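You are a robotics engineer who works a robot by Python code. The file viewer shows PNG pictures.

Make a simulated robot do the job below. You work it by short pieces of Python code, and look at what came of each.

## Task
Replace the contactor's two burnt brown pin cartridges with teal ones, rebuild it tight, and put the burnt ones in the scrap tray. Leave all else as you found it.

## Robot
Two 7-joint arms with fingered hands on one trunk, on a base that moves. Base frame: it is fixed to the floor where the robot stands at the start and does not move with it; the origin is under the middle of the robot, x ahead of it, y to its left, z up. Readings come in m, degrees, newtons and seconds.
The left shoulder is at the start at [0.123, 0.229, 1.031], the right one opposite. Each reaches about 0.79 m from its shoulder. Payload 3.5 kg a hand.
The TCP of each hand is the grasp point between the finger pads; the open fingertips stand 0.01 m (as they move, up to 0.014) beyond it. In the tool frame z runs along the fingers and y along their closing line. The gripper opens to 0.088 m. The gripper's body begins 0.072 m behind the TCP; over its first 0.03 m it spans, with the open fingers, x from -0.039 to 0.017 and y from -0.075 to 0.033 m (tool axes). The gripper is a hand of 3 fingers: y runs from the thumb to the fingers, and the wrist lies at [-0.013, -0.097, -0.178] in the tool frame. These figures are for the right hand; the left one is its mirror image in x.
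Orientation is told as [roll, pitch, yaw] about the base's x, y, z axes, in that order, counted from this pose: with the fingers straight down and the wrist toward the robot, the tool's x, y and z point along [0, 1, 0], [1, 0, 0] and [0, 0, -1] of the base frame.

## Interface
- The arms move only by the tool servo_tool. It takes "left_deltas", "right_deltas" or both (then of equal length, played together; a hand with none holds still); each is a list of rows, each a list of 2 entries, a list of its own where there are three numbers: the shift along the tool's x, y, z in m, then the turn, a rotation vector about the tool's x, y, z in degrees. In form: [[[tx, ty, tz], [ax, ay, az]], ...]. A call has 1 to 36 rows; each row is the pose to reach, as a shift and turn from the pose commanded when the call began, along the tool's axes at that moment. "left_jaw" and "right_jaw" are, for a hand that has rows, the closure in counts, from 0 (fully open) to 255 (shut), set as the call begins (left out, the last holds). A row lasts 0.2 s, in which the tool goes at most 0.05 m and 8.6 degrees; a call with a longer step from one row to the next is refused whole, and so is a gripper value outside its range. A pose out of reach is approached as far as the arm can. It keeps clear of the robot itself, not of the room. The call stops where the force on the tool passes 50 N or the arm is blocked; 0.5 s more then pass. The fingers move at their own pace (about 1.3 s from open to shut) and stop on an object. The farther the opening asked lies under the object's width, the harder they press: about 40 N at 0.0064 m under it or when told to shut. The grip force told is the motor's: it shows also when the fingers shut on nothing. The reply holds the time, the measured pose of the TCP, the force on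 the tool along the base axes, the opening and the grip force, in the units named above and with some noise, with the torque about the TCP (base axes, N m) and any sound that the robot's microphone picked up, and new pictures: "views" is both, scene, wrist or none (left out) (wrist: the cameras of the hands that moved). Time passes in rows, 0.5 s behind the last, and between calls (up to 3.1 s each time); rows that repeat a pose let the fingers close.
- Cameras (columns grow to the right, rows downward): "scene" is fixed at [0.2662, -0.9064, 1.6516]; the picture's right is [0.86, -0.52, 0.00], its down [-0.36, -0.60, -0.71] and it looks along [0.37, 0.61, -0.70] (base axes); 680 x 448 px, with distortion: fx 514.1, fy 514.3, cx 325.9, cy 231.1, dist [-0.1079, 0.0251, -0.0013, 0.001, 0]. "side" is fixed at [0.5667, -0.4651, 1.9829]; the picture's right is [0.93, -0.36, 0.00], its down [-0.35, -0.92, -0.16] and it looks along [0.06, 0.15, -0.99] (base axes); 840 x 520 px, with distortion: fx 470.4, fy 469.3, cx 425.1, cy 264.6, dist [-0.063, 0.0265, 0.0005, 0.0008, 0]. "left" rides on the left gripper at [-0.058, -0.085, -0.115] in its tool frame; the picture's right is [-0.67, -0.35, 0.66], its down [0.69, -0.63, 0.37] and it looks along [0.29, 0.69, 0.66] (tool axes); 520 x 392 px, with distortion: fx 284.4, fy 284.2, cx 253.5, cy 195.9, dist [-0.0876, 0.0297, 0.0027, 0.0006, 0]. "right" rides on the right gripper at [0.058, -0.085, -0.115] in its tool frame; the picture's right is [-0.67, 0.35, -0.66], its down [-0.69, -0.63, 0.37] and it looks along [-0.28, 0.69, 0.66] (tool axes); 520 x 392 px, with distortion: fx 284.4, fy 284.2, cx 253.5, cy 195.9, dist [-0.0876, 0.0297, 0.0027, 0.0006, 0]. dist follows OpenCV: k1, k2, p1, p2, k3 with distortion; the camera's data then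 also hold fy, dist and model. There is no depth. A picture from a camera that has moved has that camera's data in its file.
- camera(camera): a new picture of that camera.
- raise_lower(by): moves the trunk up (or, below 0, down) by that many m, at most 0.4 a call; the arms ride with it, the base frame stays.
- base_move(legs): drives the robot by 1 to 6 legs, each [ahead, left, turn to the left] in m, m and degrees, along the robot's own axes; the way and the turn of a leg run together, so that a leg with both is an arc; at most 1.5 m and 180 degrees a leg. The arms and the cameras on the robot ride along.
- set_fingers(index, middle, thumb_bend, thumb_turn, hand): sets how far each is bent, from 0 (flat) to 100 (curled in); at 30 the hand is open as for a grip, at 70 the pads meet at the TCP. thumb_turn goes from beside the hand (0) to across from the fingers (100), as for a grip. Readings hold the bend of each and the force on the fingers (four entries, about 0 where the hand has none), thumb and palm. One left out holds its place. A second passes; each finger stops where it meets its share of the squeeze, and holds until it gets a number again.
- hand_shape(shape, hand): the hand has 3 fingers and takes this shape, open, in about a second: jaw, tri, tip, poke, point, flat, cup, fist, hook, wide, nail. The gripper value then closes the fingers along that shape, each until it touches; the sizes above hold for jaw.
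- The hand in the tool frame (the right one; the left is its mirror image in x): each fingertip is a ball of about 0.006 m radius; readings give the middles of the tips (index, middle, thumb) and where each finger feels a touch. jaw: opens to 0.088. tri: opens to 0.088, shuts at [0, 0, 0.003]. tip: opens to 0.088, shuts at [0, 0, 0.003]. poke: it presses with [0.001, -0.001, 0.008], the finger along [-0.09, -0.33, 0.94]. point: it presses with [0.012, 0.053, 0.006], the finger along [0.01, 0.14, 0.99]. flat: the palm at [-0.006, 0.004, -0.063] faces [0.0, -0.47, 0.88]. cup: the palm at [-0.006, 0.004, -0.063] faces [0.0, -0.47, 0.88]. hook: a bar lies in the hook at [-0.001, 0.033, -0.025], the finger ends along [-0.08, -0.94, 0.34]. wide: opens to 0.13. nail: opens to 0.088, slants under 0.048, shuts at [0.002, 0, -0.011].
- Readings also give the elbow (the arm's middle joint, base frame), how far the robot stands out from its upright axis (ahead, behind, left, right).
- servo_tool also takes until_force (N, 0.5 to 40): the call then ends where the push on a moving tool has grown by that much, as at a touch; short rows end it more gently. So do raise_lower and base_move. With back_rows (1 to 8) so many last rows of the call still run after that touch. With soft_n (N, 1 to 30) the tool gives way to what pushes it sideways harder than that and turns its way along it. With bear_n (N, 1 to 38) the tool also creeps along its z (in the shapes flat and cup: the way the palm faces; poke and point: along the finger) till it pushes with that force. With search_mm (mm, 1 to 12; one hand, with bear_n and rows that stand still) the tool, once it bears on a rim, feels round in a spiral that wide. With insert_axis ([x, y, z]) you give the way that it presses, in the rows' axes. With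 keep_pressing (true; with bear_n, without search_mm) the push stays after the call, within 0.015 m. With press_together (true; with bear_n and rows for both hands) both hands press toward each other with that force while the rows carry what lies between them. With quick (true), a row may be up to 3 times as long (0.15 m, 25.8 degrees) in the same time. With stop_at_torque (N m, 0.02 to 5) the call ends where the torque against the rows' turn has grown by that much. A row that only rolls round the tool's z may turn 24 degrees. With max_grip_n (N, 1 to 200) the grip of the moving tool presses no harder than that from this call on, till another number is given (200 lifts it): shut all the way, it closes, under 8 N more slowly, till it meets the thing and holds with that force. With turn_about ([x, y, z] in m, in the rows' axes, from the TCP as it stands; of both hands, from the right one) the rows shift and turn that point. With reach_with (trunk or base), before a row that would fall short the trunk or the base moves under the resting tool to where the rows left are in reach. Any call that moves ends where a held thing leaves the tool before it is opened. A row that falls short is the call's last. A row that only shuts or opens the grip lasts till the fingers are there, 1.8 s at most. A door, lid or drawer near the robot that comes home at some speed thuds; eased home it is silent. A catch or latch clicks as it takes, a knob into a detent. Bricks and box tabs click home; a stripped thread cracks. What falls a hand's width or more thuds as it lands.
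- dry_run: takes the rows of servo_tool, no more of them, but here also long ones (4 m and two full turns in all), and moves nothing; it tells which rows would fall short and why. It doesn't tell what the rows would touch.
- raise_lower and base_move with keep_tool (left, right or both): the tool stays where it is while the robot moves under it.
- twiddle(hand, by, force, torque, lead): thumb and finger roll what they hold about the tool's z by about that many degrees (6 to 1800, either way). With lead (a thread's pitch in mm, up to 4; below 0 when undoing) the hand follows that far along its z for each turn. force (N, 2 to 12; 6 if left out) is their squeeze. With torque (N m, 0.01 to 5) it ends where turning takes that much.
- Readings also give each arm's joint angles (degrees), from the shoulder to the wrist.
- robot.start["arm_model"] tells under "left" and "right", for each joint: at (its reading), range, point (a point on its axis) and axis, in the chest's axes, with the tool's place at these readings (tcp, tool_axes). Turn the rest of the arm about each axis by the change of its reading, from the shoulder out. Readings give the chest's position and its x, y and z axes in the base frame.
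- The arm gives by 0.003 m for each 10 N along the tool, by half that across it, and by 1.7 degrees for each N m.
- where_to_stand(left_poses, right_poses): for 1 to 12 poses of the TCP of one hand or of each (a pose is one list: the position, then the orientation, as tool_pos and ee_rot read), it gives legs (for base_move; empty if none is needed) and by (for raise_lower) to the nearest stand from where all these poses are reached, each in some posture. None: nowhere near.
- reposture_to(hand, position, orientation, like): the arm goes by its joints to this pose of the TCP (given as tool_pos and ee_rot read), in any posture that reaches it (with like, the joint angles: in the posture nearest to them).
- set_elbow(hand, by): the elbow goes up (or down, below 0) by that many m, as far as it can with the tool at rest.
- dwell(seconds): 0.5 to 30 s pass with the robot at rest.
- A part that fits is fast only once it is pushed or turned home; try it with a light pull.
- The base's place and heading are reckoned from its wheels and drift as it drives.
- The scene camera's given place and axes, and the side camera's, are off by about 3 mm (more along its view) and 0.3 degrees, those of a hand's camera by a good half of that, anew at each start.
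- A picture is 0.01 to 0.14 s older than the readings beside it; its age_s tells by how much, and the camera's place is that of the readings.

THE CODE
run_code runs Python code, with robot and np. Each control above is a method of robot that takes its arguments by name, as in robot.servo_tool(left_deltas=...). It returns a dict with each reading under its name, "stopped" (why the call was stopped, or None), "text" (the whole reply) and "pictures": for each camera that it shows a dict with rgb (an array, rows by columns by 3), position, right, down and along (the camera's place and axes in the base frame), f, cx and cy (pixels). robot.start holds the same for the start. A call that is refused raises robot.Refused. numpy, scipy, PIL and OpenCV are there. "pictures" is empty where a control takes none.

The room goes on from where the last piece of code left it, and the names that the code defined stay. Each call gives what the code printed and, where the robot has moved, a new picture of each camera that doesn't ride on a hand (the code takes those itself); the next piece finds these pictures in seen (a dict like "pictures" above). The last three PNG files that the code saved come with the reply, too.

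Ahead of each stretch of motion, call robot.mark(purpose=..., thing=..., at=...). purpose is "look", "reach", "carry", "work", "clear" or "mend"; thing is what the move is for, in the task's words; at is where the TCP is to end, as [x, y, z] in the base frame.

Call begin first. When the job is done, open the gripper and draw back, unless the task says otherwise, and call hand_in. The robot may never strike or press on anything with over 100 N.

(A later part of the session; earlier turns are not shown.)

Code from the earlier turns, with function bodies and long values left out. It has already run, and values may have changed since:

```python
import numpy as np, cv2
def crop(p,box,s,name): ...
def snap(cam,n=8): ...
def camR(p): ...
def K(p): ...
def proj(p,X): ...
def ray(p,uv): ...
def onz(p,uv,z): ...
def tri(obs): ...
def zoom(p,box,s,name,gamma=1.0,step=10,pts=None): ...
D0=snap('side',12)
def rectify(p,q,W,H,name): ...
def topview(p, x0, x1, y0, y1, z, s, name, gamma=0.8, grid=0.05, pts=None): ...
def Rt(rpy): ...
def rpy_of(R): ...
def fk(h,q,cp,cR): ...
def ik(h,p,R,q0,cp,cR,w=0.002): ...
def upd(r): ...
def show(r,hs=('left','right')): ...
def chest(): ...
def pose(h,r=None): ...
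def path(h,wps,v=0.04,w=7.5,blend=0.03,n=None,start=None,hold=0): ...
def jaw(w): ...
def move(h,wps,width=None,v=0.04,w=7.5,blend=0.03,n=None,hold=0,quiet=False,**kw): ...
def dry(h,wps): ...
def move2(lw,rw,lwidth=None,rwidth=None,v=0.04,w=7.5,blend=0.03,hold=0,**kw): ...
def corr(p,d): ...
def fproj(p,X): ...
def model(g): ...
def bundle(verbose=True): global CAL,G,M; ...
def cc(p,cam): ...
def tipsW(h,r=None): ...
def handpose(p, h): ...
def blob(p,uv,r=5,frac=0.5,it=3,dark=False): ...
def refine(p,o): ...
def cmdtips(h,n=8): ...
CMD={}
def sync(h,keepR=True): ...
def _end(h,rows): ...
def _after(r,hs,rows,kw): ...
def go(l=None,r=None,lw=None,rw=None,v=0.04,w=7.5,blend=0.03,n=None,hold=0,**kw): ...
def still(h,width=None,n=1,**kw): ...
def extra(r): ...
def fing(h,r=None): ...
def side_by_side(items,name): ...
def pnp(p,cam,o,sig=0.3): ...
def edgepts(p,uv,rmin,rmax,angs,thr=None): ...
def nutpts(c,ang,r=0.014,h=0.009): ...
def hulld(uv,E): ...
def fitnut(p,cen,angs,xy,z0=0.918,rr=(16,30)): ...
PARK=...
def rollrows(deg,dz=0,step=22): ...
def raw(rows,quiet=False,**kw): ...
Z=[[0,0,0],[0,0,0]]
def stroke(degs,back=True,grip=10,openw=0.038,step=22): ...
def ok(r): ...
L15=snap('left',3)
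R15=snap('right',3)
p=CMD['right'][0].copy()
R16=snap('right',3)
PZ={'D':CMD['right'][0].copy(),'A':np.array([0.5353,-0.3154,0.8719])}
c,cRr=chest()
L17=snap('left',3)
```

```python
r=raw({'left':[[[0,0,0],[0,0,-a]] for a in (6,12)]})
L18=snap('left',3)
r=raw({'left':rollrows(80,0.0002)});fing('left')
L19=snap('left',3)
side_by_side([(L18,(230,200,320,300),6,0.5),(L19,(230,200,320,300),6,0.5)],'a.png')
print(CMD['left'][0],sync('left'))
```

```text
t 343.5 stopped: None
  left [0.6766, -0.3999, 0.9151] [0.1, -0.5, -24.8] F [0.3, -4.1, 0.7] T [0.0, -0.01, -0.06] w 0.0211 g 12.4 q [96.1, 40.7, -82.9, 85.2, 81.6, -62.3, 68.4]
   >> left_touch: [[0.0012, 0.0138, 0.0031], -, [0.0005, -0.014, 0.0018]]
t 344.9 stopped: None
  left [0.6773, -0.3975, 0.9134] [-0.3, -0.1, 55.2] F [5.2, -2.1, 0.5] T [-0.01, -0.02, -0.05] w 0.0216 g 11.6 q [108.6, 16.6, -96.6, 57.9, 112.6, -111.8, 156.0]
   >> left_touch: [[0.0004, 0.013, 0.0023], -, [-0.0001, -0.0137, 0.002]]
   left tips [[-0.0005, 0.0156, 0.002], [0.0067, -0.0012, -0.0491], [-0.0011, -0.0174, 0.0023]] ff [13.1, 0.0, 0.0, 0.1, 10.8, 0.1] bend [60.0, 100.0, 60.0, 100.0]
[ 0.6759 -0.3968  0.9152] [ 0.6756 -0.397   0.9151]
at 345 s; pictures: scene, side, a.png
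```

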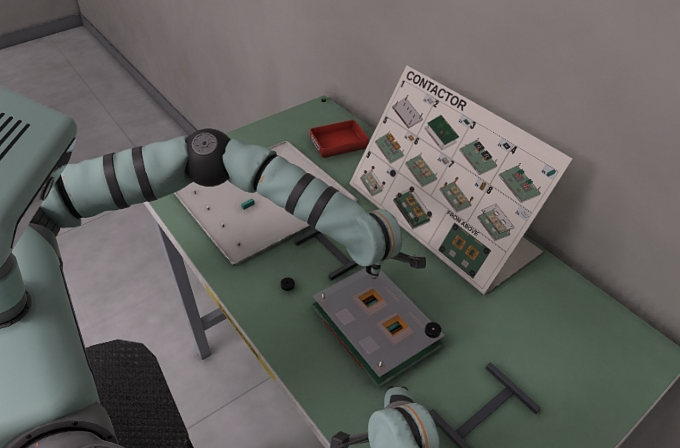

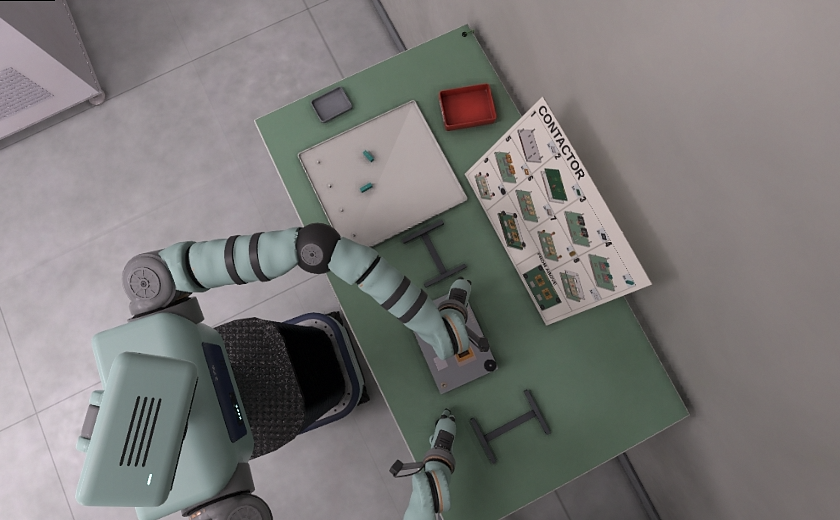

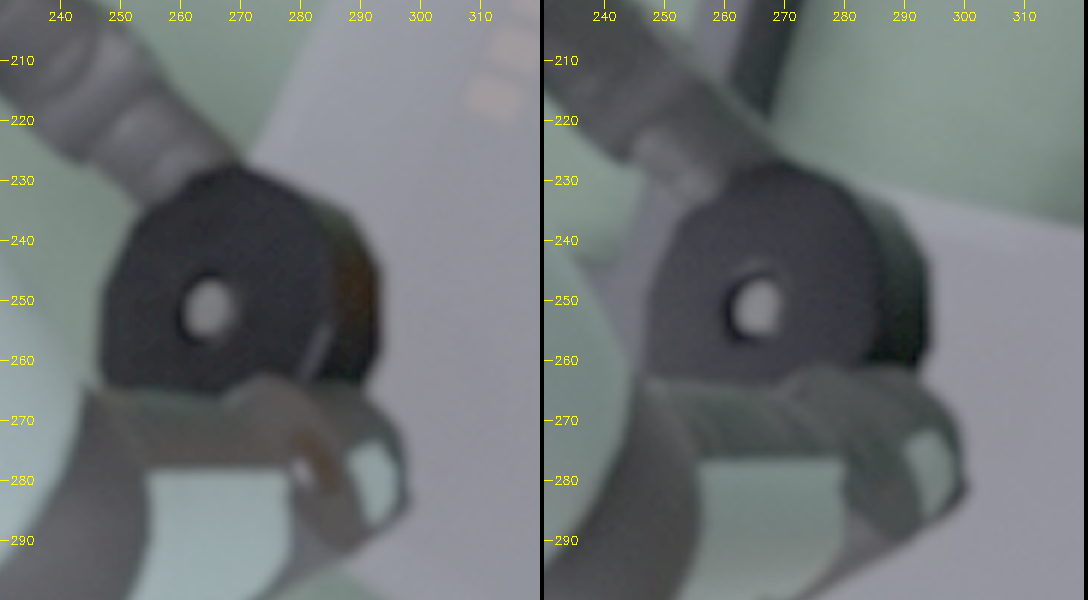

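```python
CMD['left']=(np.array([0.6759,-0.3968,0.9152]),CMD['left'][1])
for i in range(9):
    r=stroke({'left':155})
    if not ok(r):break
else:
    p=CMD['left'][0].copy()
    r=go(l=[(p+[0,0,0.012],None)],v=0.003,until_force=3);fing('left')
L20=snap('left',3);D20=snap('side',6)
zoom(L20,(200,100,440,340),3,'a.png',0.5,20)
side_by_side([(D0,(395,280,515,400),5,0.7,20),(D20,(395,280,515,400),5,0.7,20)],'b.png')
```

```text
t 351.6 stopped: None
  left [0.6754, -0.3973, 0.9147] [-0.6, -0.2, 55.2] F [2.9, -2.1, 0.6] T [0.01, -0.04, 0.0] w 0.0214 g 10.0 q [109.9, 16.7, -99.2, 58.4, 113.8, -109.4, 155.5]
     touch [[-0.0003, 0.0131, 0.004], None, [-0.0016, -0.0128, 0.0019]]
t 358.5 stopped: None
  left [0.6756, -0.3959, 0.9173] [-0.3, 0.0, 55.3] F [1.3, -3.2, -0.2] T [-0.04, 0.02, -0.03] w 0.0215 g 10.4 q [111.7, 16.7, -102.2, 58.6, 116.2, -107.2, 154.6]
     touch [[0.0, 0.0131, 0.0031], None, [-0.0004, -0.0136, 0.002]]
t 364.7 stopped: None
  left [0.677, -0.3982, 0.9161] [-0.4, -0.3, 55.0] F [6.2, -3.7, 0.1] T [0.02, 0.02, -0.04] w 0.0217 g 10.3 q [113.3, 16.1, -105.4, 58.3, 117.8, -104.6, 153.4]
     touch [[0.001, 0.0137, 0.0023], None, [-0.001, -0.0133, 0.0016]]
t 371.5 stopped: None
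  left [0.6759, -0.3966, 0.9174] [-0.3, -0.1, 55.1] F [3.5, -2.0, 0.1] T [0.03, -0.01, -0.03] w 0.0208 g 10.1 q [114.8, 15.8, -108.3, 58.6, 119.7, -102.4, 152.5]
     touch [[-0.0003, 0.0125, 0.0037], None, [-0.0007, -0.0146, 0.0014]]
t 377.7 stopped: None
  left [0.6771, -0.3965, 0.9176] [-0.1, -0.1, 55.3] F [3.6, 1.4, -0.5] T [-0.04, -0.01, -0.02] w 0.0215 g 10.1 q [116.0, 14.7, -111.5, 57.8, 121.7, -100.0, 151.1]
     touch [[0.0, 0.0122, 0.0033], None, [-0.0003, -0.0133, 0.0026]]
t 384.9 stopped: None
  left [0.6768, -0.3976, 0.9184] [-0.4, -0.3, 55.1] F [1.6, -3.0, -0.5] T [-0.01, -0.01, -0.03] w 0.0247 g 9.8 q [115.7, 15.1, -110.5, 58.1, 120.9, -100.7, 151.8]
     touch [[0.0003, 0.0129, 0.0031], None, [-0.0016, -0.0144, 0.0022]]
t 391.1 stopped: None
  left [0.6762, -0.3954, 0.9192] [-0.1, -0.3, 54.9] F [3.3, -1.4, -0.5] T [-0.01, 0.01, -0.05] w 0.0209 g 9.3 q [115.7, 15.4, -110.0, 58.6, 120.7, -101.2, 151.9]
     touch [[0.0001, 0.0125, 0.0034], None, [-0.0008, -0.0132, 0.002]]
t 397.1 stopped: None
  left [0.6774, -0.3981, 0.9202] [-0.3, -0.1, 54.9] F [5.3, -2.5, 0.7] T [-0.05, -0.01, -0.01] w 0.0213 g 10.2 q [117.0, 14.9, -112.8, 58.4, 122.3, -98.6, 150.6]
     touch [[0.0011, 0.0129, 0.003], None, [-0.0003, -0.0138, 0.0019]]
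t 404.1 stopped: None
  left [0.6746, -0.3971, 0.9195] [-0.1, -0.3, 55.0] F [-0.9, 3.8, 0.5] T [0.0, 0.01, 0.01] w 0.0188 g 10.1 q [116.5, 14.7, -112.0, 57.8, 122.2, -99.8, 150.8]
     touch [[0.0, 0.0125, 0.0035], None, [-0.0005, -0.0137, 0.0012]]
t 405.6 stopped: None
  left [0.6751, -0.3954, 0.9319] [-0.1, -0.4, 54.8] F [0.0, -0.1, 0.8] T [0.0, -0.01, 0.01] w 0.0186 g 10.1 q [117.8, 15.5, -111.6, 58.6, 123.1, -100.9, 150.8]
   >> left_touch: [[0.0001, 0.0118, 0.0044], -, [-0.0016, -0.0136, 0.0036]]
   cmd {'left': array([ 0.6753, -0.3967,  0.9307])}
   left tips [[0.0002, 0.0148, 0.0038], [0.0071, -0.0019, -0.0493], [-0.001, -0.018, 0.0026]] ff [9.1, 0.0, 0.0, 0.0, 9.1, 0.1] bend [60.0, 100.0, 60.0, 100.0]
at 406 s; pictures: scene, side, a.png, b.png
```

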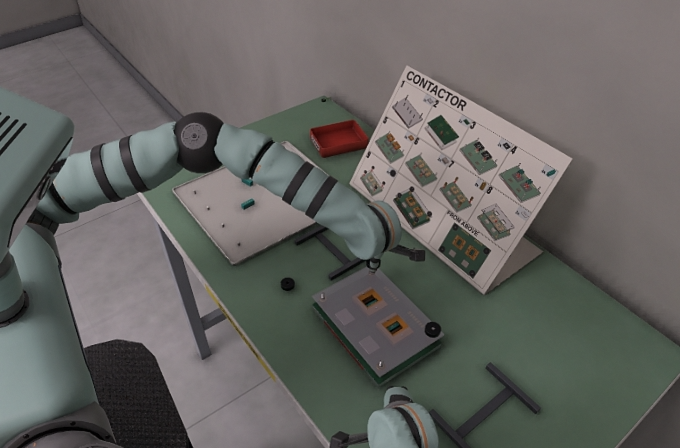

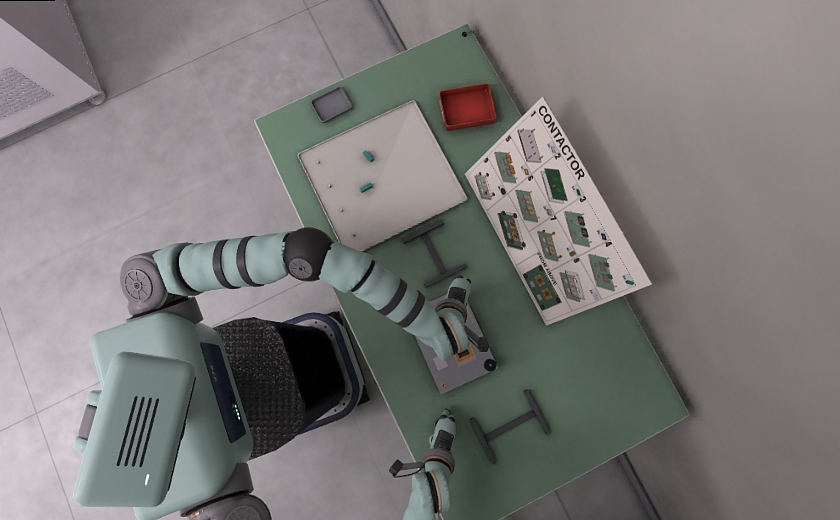

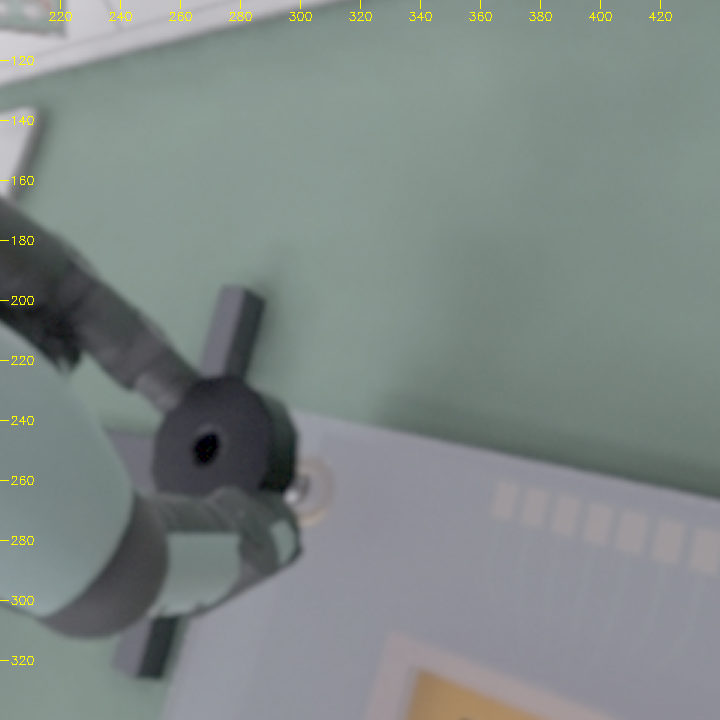

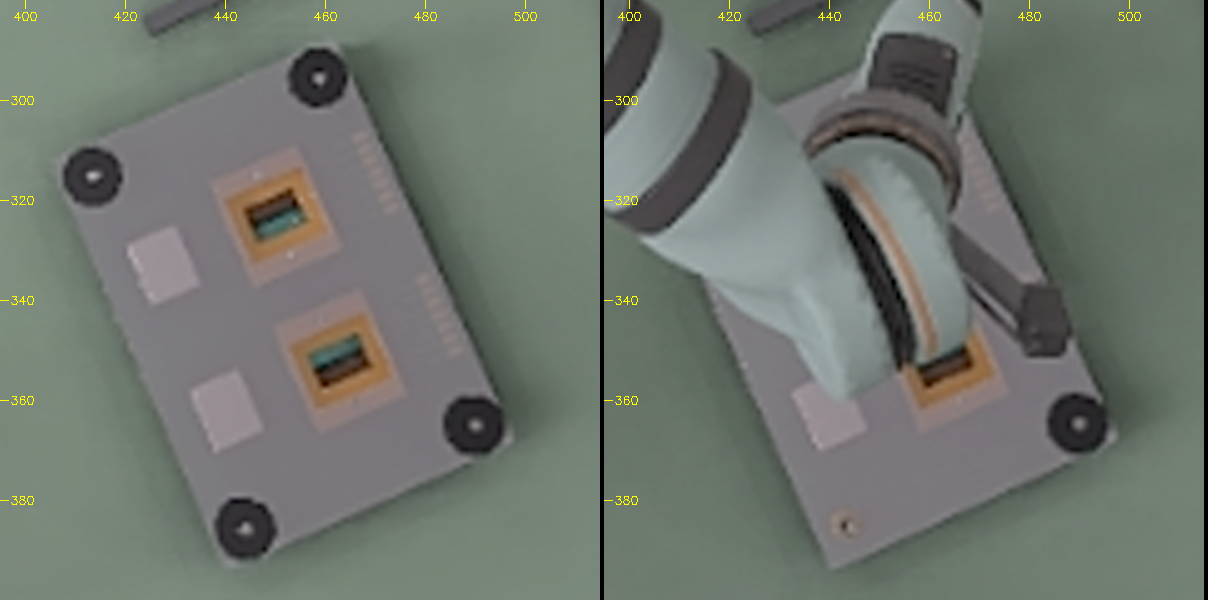

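```python
robot.mark(purpose='carry',thing='back left thumb nut',at=[*PARK['B'],0.872])
p=CMD['left'][0].copy()
r=go(l=[(p+[0,0,0.014],[0,0,48]),([*PARK['B'],0.93],[0,0,-20]),([*PARK['B'],0.877],[0,0,-30])],
     r=[([*PARK['D'],0.93],[0,0,35]),([0.62,-0.61,0.955],[0,0,0]),([*M['C'][:2],0.945],[0,0,-50])],w=8,blend=0.02)
r=go(l=[([*PARK['B'],0.869],None)],v=0.003,until_force=3)
robot.mark(purpose='clear',thing='back left thumb nut',at=[*PARK['B'],0.872])
r=still('left',0.04);PZ['B']=CMD['left'][0].copy()
L21=snap('left',3);R21=snap('right',3);D21=snap('side',6);S21=snap('scene',6)
zoom(L21,(200,100,440,340),3,'a.png',0.5,20)
zoom(R21,(0,0,330,330),3,'b.png',0.6,20,proj(cc(R21,'right'),list(M.values())))
```

```text
t 409.6 stopped: None
  left [0.544, -0.2541, 0.8767] [0.0, -0.1, -29.9] F [-1.3, -1.2, 0.4] T [0.0, 0.01, 0.01] w 0.02 g 10.0 q [103.0, 72.7, -108.1, 124.7, 59.1, -44.0, 80.4]
  right [0.6841, -0.5664, 0.9448] [-0.2, 0.2, -50.1] F [-0.2, -0.5, 0.5] T [-0.01, 0.01, 0.02] w 0.0393 g 0.0 q [98.2, 41.2, -80.5, 79.8, 100.9, -118.3, 148.2]
   >> left_touch: [[-0.0002, 0.011, 0.0025], -, [-0.0011, -0.0137, 0.0026]]
   cmd {'left': array([ 0.545, -0.255,  0.877]), 'right': array([ 0.6839, -0.5675,  0.945 ])}
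t 411.0 stopped: stopped in row 4 (left hand): the force on the tool changed by as much as was asked; the commanded pose now lies on the row's line, as far along as the tool got
  left [0.5442, -0.2553, 0.8713] [0.0, -0.2, -29.9] F [0.0, -1.1, 1.5] T [-0.03, 0.02, -0.05] w 0.0202 g 10.5 q [101.9, 72.1, -107.8, 124.3, 58.0, -44.1, 81.1]
   >> left_touch: [[0.0008, 0.0112, 0.0029], -, [-0.0006, -0.0137, 0.0022]]
   >> stopped in row 4 (left hand): the force on the tool changed by as much as was asked; the commanded pose now lies on the row's line, as far along as the tool got
   cmd {'left': array([ 0.5449, -0.2556,  0.8709])}
t 412.4 stopped: None
  left [0.5442, -0.2551, 0.8709] [0.0, -0.1, -29.9] F [-0.1, 0.5, -0.2] T [0.02, 0.05, -0.02] w 0.0381 g 0.0 q [101.9, 72.1, -107.8, 124.3, 57.9, -44.1, 81.1]
   >> left_mean force: [0.03, -0.05, 0.61]
   >> right_mean force: [0.18, -0.24, 0.09]
at 412 s; pictures: scene, side, a.png, b.png
```

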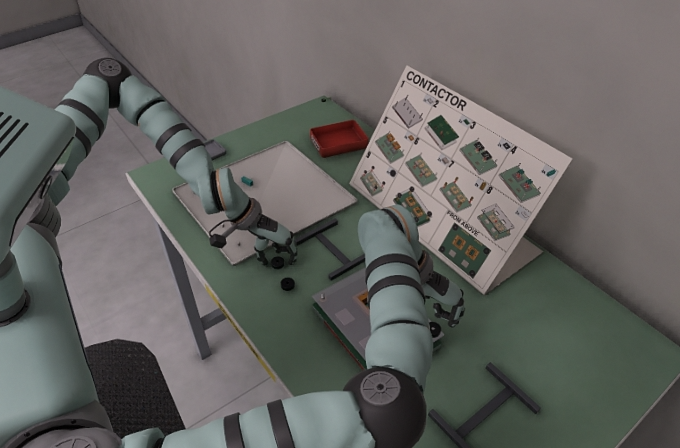

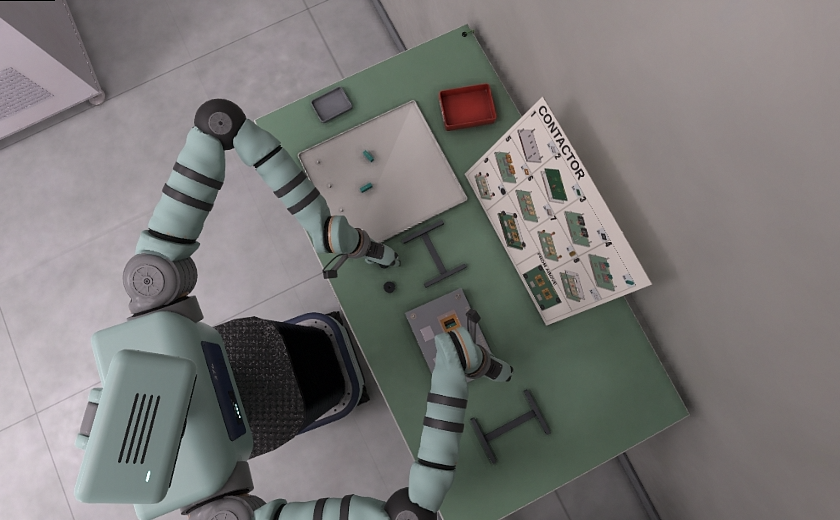

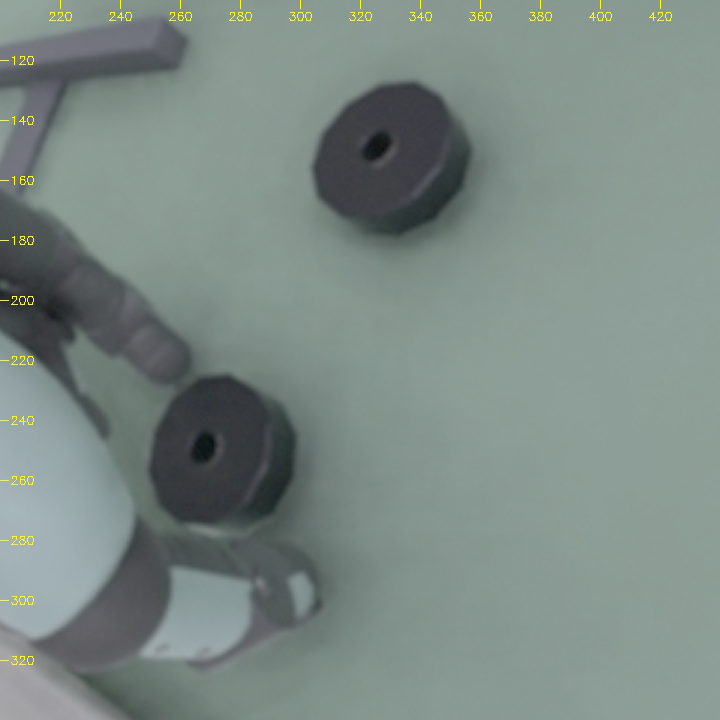

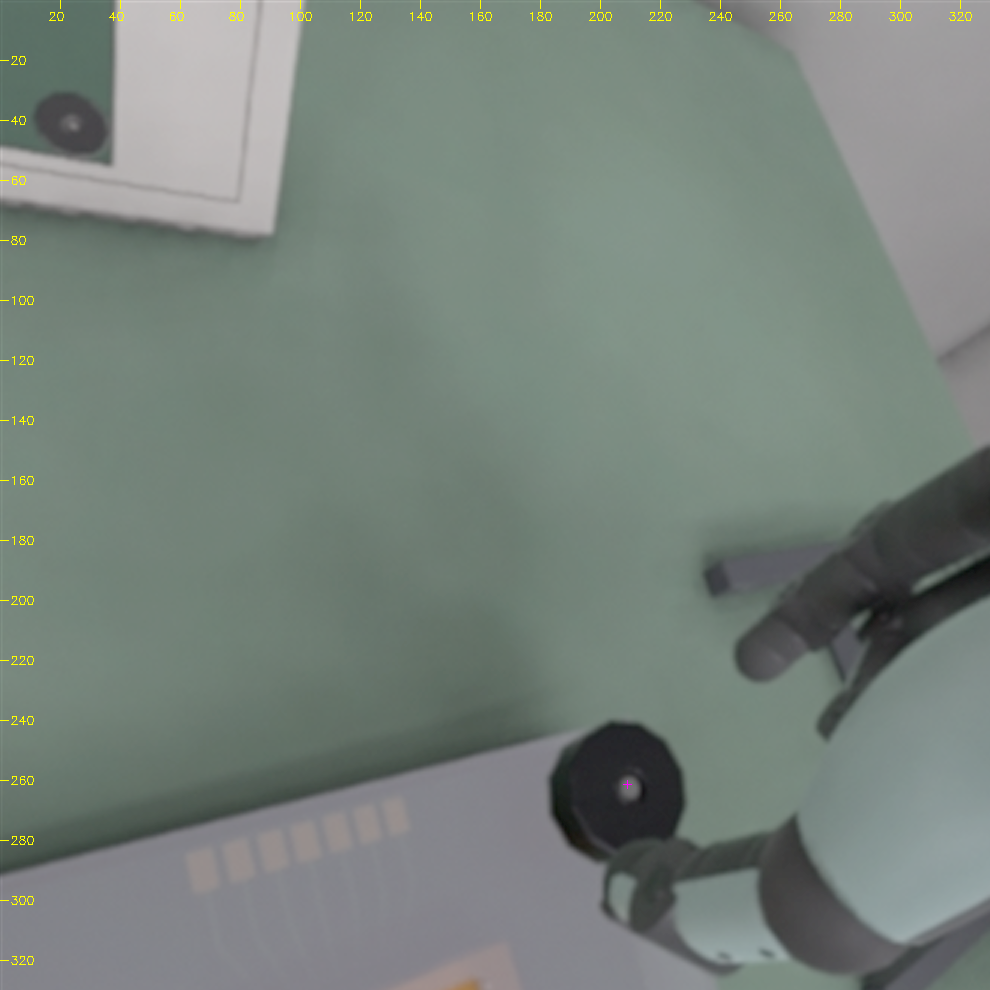

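```python
robot.mark(purpose='reach',thing='back right thumb nut',at=[0.6836,-0.567,0.915])
r=go(r=[([0.6836,-0.567,0.915],[0,0,-50])],v=0.015)
robot.mark(purpose='work',thing='back right thumb nut',at=[0.6836,-0.567,0.919])
for i in range(10):
    r=stroke({'right':150},back=i>0,grip=12 if i==0 else 10,step=20)
    if not ok(r):break
else:
    p=CMD['right'][0].copy()
    r=go(r=[(p+[0,0,0.012],None)],v=0.003,until_force=3);fing('right')
R22=snap('right',3);D22=snap('side',6)
zoom(R22,(30,0,430,340),3,'a.png',0.6,20,proj(cc(R22,'right'),list(M.values())))
side_by_side([(D0,(395,280,515,400),5,0.7,20),(D22,(395,280,515,400),5,0.7,20)],'b.png')
```

```text
t 413.7 stopped: None
  right [0.6836, -0.5666, 0.9153] [-0.2, 0.2, -50.1] F [0.1, 0.3, 0.0] T [-0.01, 0.0, 0.0] w 0.0393 g 0.0 q [95.3, 40.0, -81.2, 79.4, 97.1, -115.5, 148.2]
   cmd {'right': array([ 0.6836, -0.567 ,  0.915 ])}
t 417.0 stopped: None
  right [0.6839, -0.5663, 0.9158] [0.1, -0.5, 100.2] F [-1.3, 3.9, 0.9] T [-0.03, 0.0, -0.02] w 0.0168 g 9.2 q [83.5, 36.7, -51.0, 42.9, 141.6, -106.2, -46.5]
     touch [[0.0009, 0.0117, 0.0039], None, [-0.0011, -0.0132, 0.0029]]
t 423.4 stopped: None
  right [0.684, -0.5663, 0.9162] [0.3, -0.5, 100.2] F [-0.5, 2.2, -0.7] T [0.02, 0.02, -0.02] w 0.0163 g 10.3 q [84.0, 36.8, -52.8, 42.4, 142.8, -105.6, -47.1]
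     touch [[0.0002, 0.0124, 0.0038], None, [0.0009, -0.0146, 0.0022]]
t 430.2 stopped: None
  right [0.6852, -0.5669, 0.9169] [0.2, -0.2, 99.7] F [-1.0, -1.4, 0.5] T [-0.04, 0.0, -0.05] w 0.0226 g 10.1 q [84.3, 37.3, -54.2, 43.0, 143.2, -104.4, -47.1]
     touch [[-0.0017, 0.0141, 0.0027], None, [0.0007, -0.0118, 0.0017]]
t 437.0 stopped: None
  right [0.6837, -0.5665, 0.917] [0.6, -0.7, 99.8] F [-1.8, -0.3, 0.1] T [-0.03, -0.02, -0.06] w 0.0228 g 9.9 q [85.1, 37.8, -56.0, 43.0, 145.3, -104.1, -47.5]
     touch [[0.0006, 0.0129, 0.0033], None, [0.0021, -0.0128, 0.0026]]
t 443.5 stopped: None
  right [0.6848, -0.5662, 0.9169] [0.3, -0.4, 100.1] F [0.9, -0.5, 2.0] T [-0.05, -0.01, -0.02] w 0.0221 g 5.8 q [85.4, 38.0, -57.4, 43.1, 145.6, -103.2, -48.3]
     touch [[-0.0006, 0.013, 0.0031], None, [0.0016, -0.013, 0.0021]]
t 450.3 stopped: None
  right [0.6838, -0.5681, 0.9182] [0.0, -0.4, 100.0] F [0.6, -2.2, 0.2] T [-0.01, 0.0, -0.07] w 0.0235 g 10.1 q [84.9, 38.0, -56.3, 43.6, 144.9, -103.4, -47.9]
     touch [[-0.001, 0.0132, 0.003], None, [0.0002, -0.0132, 0.0018]]
t 457.5 stopped: None
  right [0.6831, -0.5675, 0.9168] [0.1, -0.3, 99.9] F [0.0, 0.4, 0.6] T [0.0, 0.0, -0.06] w 0.0228 g 4.8 q [84.9, 38.0, -56.2, 43.6, 144.7, -103.5, -47.6]
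     touch [[-0.0013, 0.0119, 0.0026], None, [-0.0008, -0.0126, 0.002]]
t 464.0 stopped: None
  right [0.6856, -0.5676, 0.9181] [0.4, -0.6, 99.8] F [1.3, 2.6, -0.2] T [0.04, 0.02, -0.02] w 0.0216 g 9.9 q [85.8, 38.4, -58.4, 43.1, 147.0, -103.1, -48.3]
     touch [[0.0003, 0.0131, 0.0029], None, [0.0008, -0.0133, 0.0015]]
t 470.7 stopped: None
  right [0.6851, -0.566, 0.9191] [0.0, -0.6, 99.9] F [0.7, 1.7, 0.0] T [0.02, 0.01, -0.01] w 0.0203 g 10.1 q [85.3, 38.2, -57.1, 43.4, 145.7, -103.2, -48.3]
     touch [[-0.0006, 0.0129, 0.0031], None, [0.001, -0.0128, 0.0021]]
t 477.1 stopped: None
  right [0.685, -0.5661, 0.9196] [0.3, -0.2, 99.9] F [0.6, 0.4, 0.1] T [-0.05, -0.01, -0.03] w 0.0232 g 4.9 q [85.8, 38.2, -57.7, 43.4, 145.9, -103.3, -47.7]
     touch [[-0.0001, 0.0127, 0.0034], None, [-0.0007, -0.013, 0.0017]]
t 478.3 stopped: stopped in row 3 (right hand): the force on the tool changed by as much as was asked; the commanded pose now lies on the row's line, as far along as the tool got
  right [0.6852, -0.5653, 0.92] [0.3, -0.1, 99.8] F [1.4, 1.2, 1.7] T [-0.01, -0.02, 0.01] w 0.0249 g 6.9 q [85.9, 38.3, -57.6, 43.5, 145.9, -103.5, -47.4]
   >> right_touch: [[0.0003, 0.0131, 0.0032], -, [-0.0005, -0.0134, 0.0021]]
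   >> stopped in row 3 (right hand): the force on the tool changed by as much as was asked; the commanded pose now lies on the row's line, as far along as the tool got
   cmd {'right': array([ 0.6838, -0.5669,  0.9203])}
   right tips [[-0.0006, 0.0166, 0.0028], [-0.0074, -0.0019, -0.0489], [-0.001, -0.0166, 0.0017]] ff [6.6, 0.1, 0.1, 0.0, 5.5, 0.0] bend [60.0, 100.0, 58.0, 100.0]
at 478 s; pictures: scene, side, a.png, b.png
```

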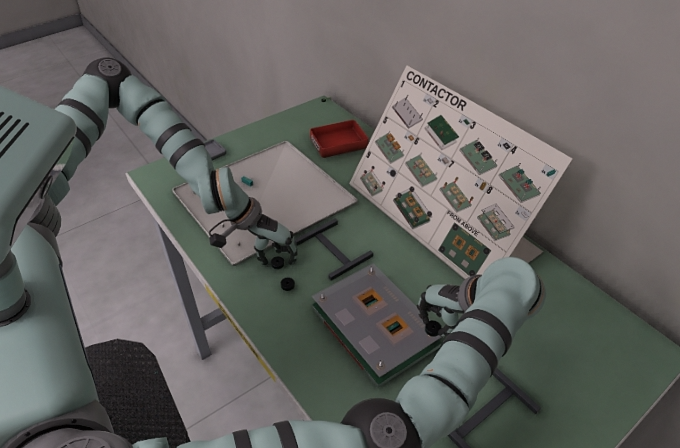

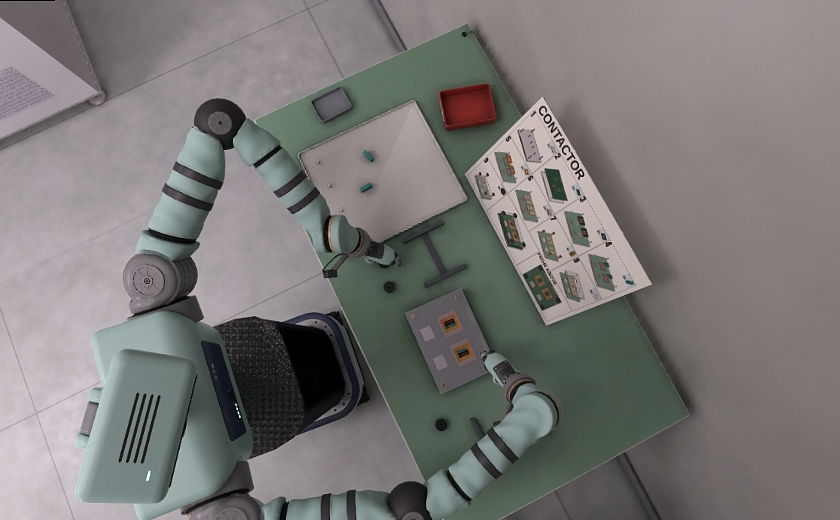

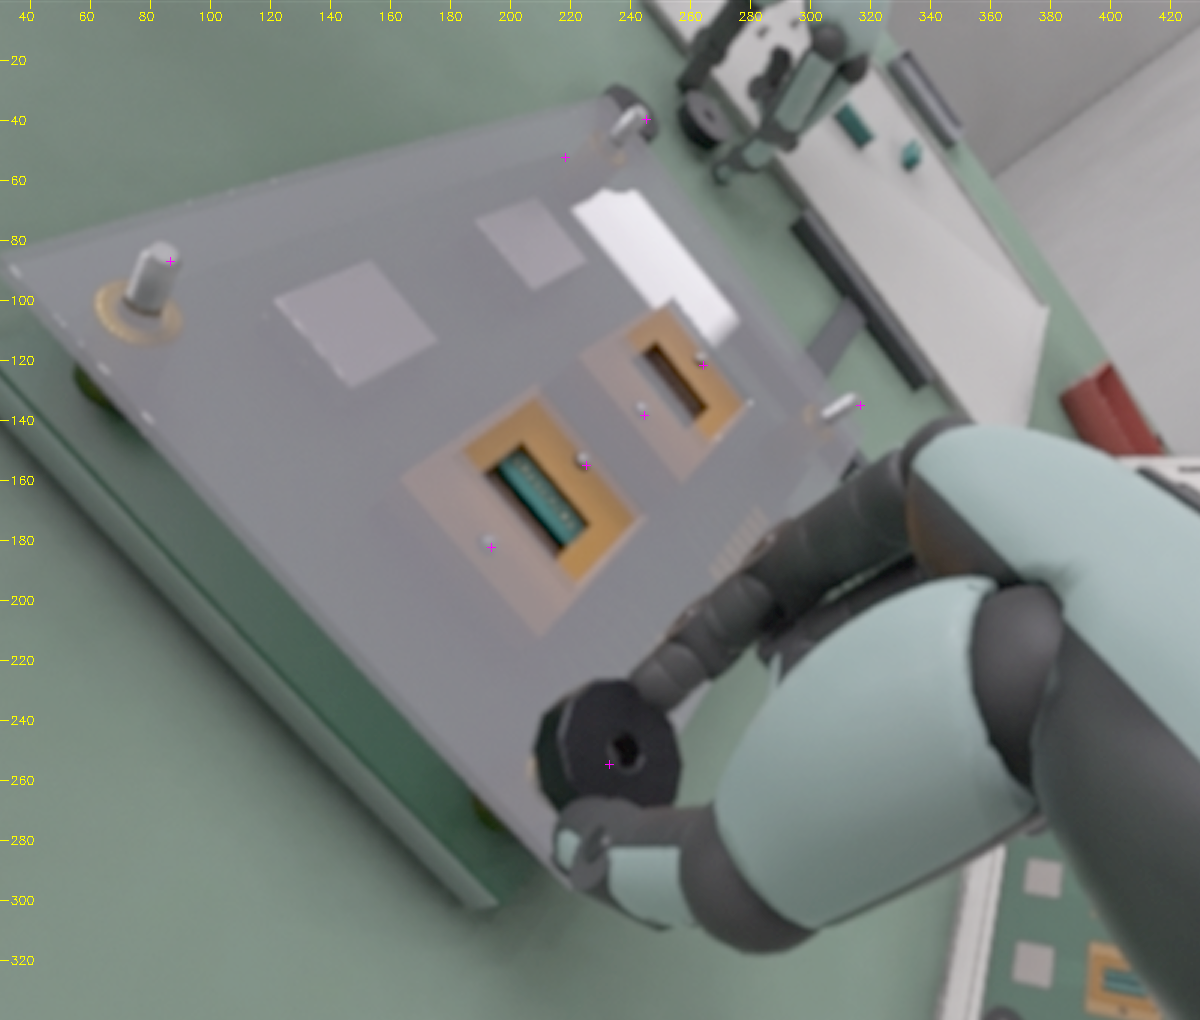

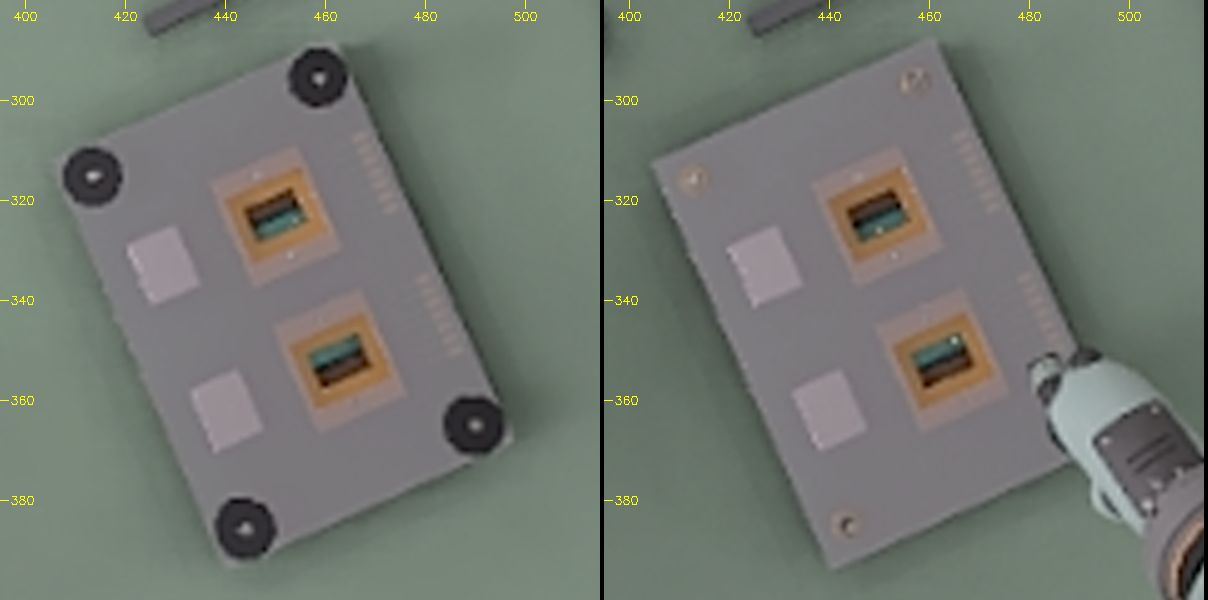

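```python
rows={'right':[Z]+rollrows(-150,-0.0012,20)}
r=raw(rows,quiet=True,right_jaw=jaw(0.038))
r=stroke({'right':150},back=False,step=20)
p=CMD['right'][0].copy()
r=go(r=[(p+[0,0,0.012],None)],v=0.003,until_force=3);fing('right')
R22=snap('right',3)
zoom(R22,(30,0,430,340),3,'a.png',0.6,20,proj(cc(R22,'right'),list(M.values())))
```

```text
t 484.8 stopped: None
  right [0.6837, -0.5656, 0.9188] [0.2, -0.7, 100.0] F [0.1, 1.8, 0.4] T [0.01, 0.0, 0.0] w 0.0209 g 4.7 q [85.7, 38.3, -57.4, 43.4, 146.4, -103.6, -48.0]
     touch [[-0.0016, 0.0124, 0.0033], None, [0.0012, -0.0141, 0.0018]]
t 486.7 stopped: None
  right [0.6835, -0.5674, 0.9315] [0.3, -0.4, 99.9] F [0.4, 0.4, -0.2] T [-0.02, -0.02, 0.03] w 0.0229 g 4.6 q [85.7, 38.0, -53.7, 43.5, 144.5, -106.4, -45.1]
   >> right_touch: [[-0.0009, 0.0127, 0.0033], -, [-0.0002, -0.0152, 0.0016]]
   cmd {'right': array([ 0.6839, -0.5665,  0.9317])}
   right tips [[-0.0008, 0.016, 0.004], [-0.0067, -0.0025, -0.0476], [-0.001, -0.0196, 0.0018]] ff [3.6, 0.0, 0.1, 0.0, 3.8, 0.1] bend [60.0, 99.0, 59.0, 100.0]
at 487 s; pictures: scene, side, a.png
```

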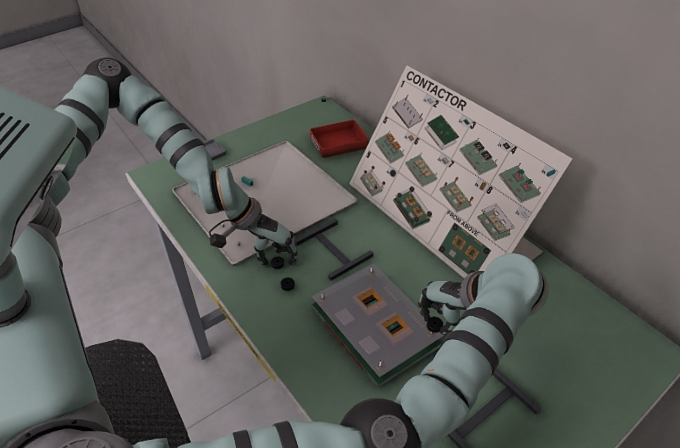

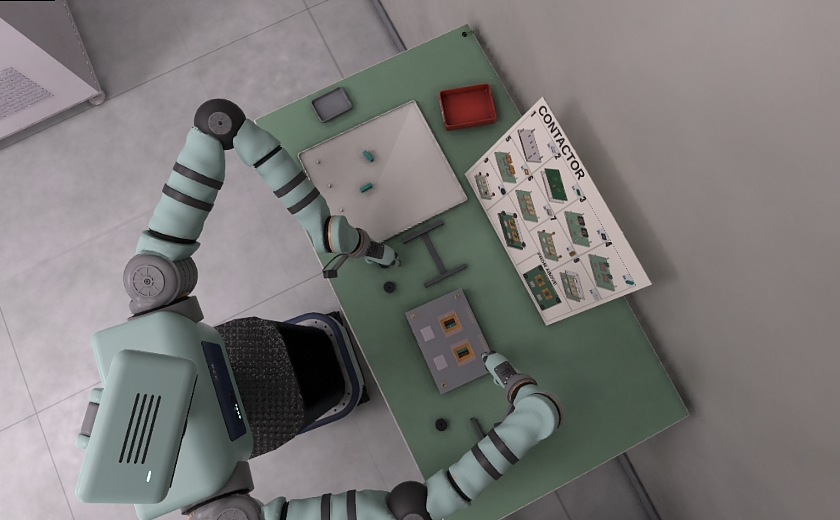

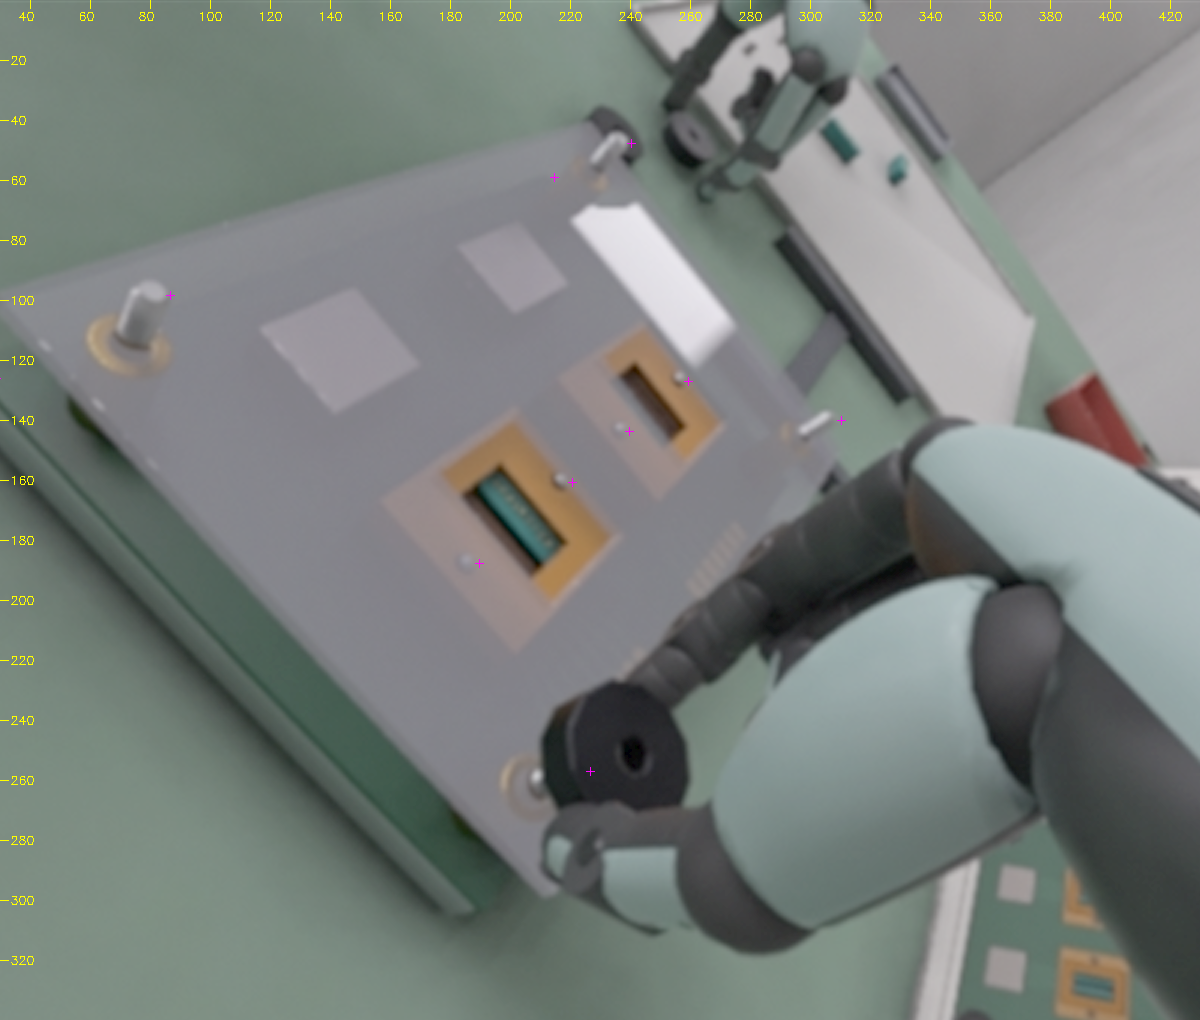

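```python
robot.mark(purpose='carry',thing='back right thumb nut',at=[*PARK['C'],0.872])
p=CMD['right'][0].copy()
r=go(r=[(p+[0,0,0.012],[0,0,97]),([0.60,-0.67,0.935],[0,0,70]),([*PARK['C'],0.915],[0,0,50]),([*PARK['C'],0.876],[0,0,45])],w=8,v=0.035,blend=0.02)
r=go(r=[([*PARK['C'],0.869],None)],v=0.003,until_force=3)
robot.mark(purpose='clear',thing='back right thumb nut',at=[*PARK['C'],0.872])
r=still('right',0.04);PZ['C']=CMD['right'][0].copy()
R23=snap('right',3);D23=snap('side',8);S23=snap('scene',8)
zoom(R23,(60,0,400,340),3,'a.png',0.6,20)
zoom(R22,(25,75,125,155),11,'b.png',0.8,10)
zoom(R22,(160,100,320,225),7,'c.png',0.8,10)
```

```text
t 489.1 stopped: None
  right [0.5382, -0.7166, 0.8781] [0.5, 0.1, 45.1] F [0.8, 0.4, 0.2] T [0.0, -0.01, 0.0] w 0.022 g 4.8 q [48.6, 88.8, -48.8, 112.9, 107.5, -47.8, 0.1]
   >> right_touch: [[0.0003, 0.0125, 0.0033], -, [0.0002, -0.0143, 0.0013]]
   cmd {'right': array([ 0.54 , -0.715,  0.876])}
t 490.5 stopped: stopped in row 4 (right hand): the force on the tool changed by as much as was asked; the commanded pose now lies on the row's line, as far along as the tool got
  right [0.5391, -0.7164, 0.8711] [0.4, 0.1, 45.2] F [0.0, -1.1, 2.3] T [0.02, -0.03, 0.02] w 0.0221 g 6.7 q [48.2, 88.1, -49.0, 112.4, 106.7, -47.4, -0.2]
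   >> right_touch: [[0.0003, 0.0117, 0.0028], -, [0.0012, -0.0143, 0.0017]]
   >> stopped in row 4 (right hand): the force on the tool changed by as much as was asked; the commanded pose now lies on the row's line, as far along as the tool got
   cmd {'right': array([ 0.5404, -0.7149,  0.8716])}
t 492.8 stopped: None
  right [0.5391, -0.7145, 0.8713] [0.4, 0.1, 45.1] F [1.2, 1.1, -0.3] T [0.0, 0.02, 0.01] w 0.0387 g 0.1 q [48.3, 88.0, -49.1, 112.6, 106.4, -47.5, 0.3]
   >> left_mean force: [-0.05, 0.13, -0.01]
   >> right_mean force: [0.16, -0.08, 0.51]
at 493 s; pictures: scene, side, a.png, b.png, c.png
```

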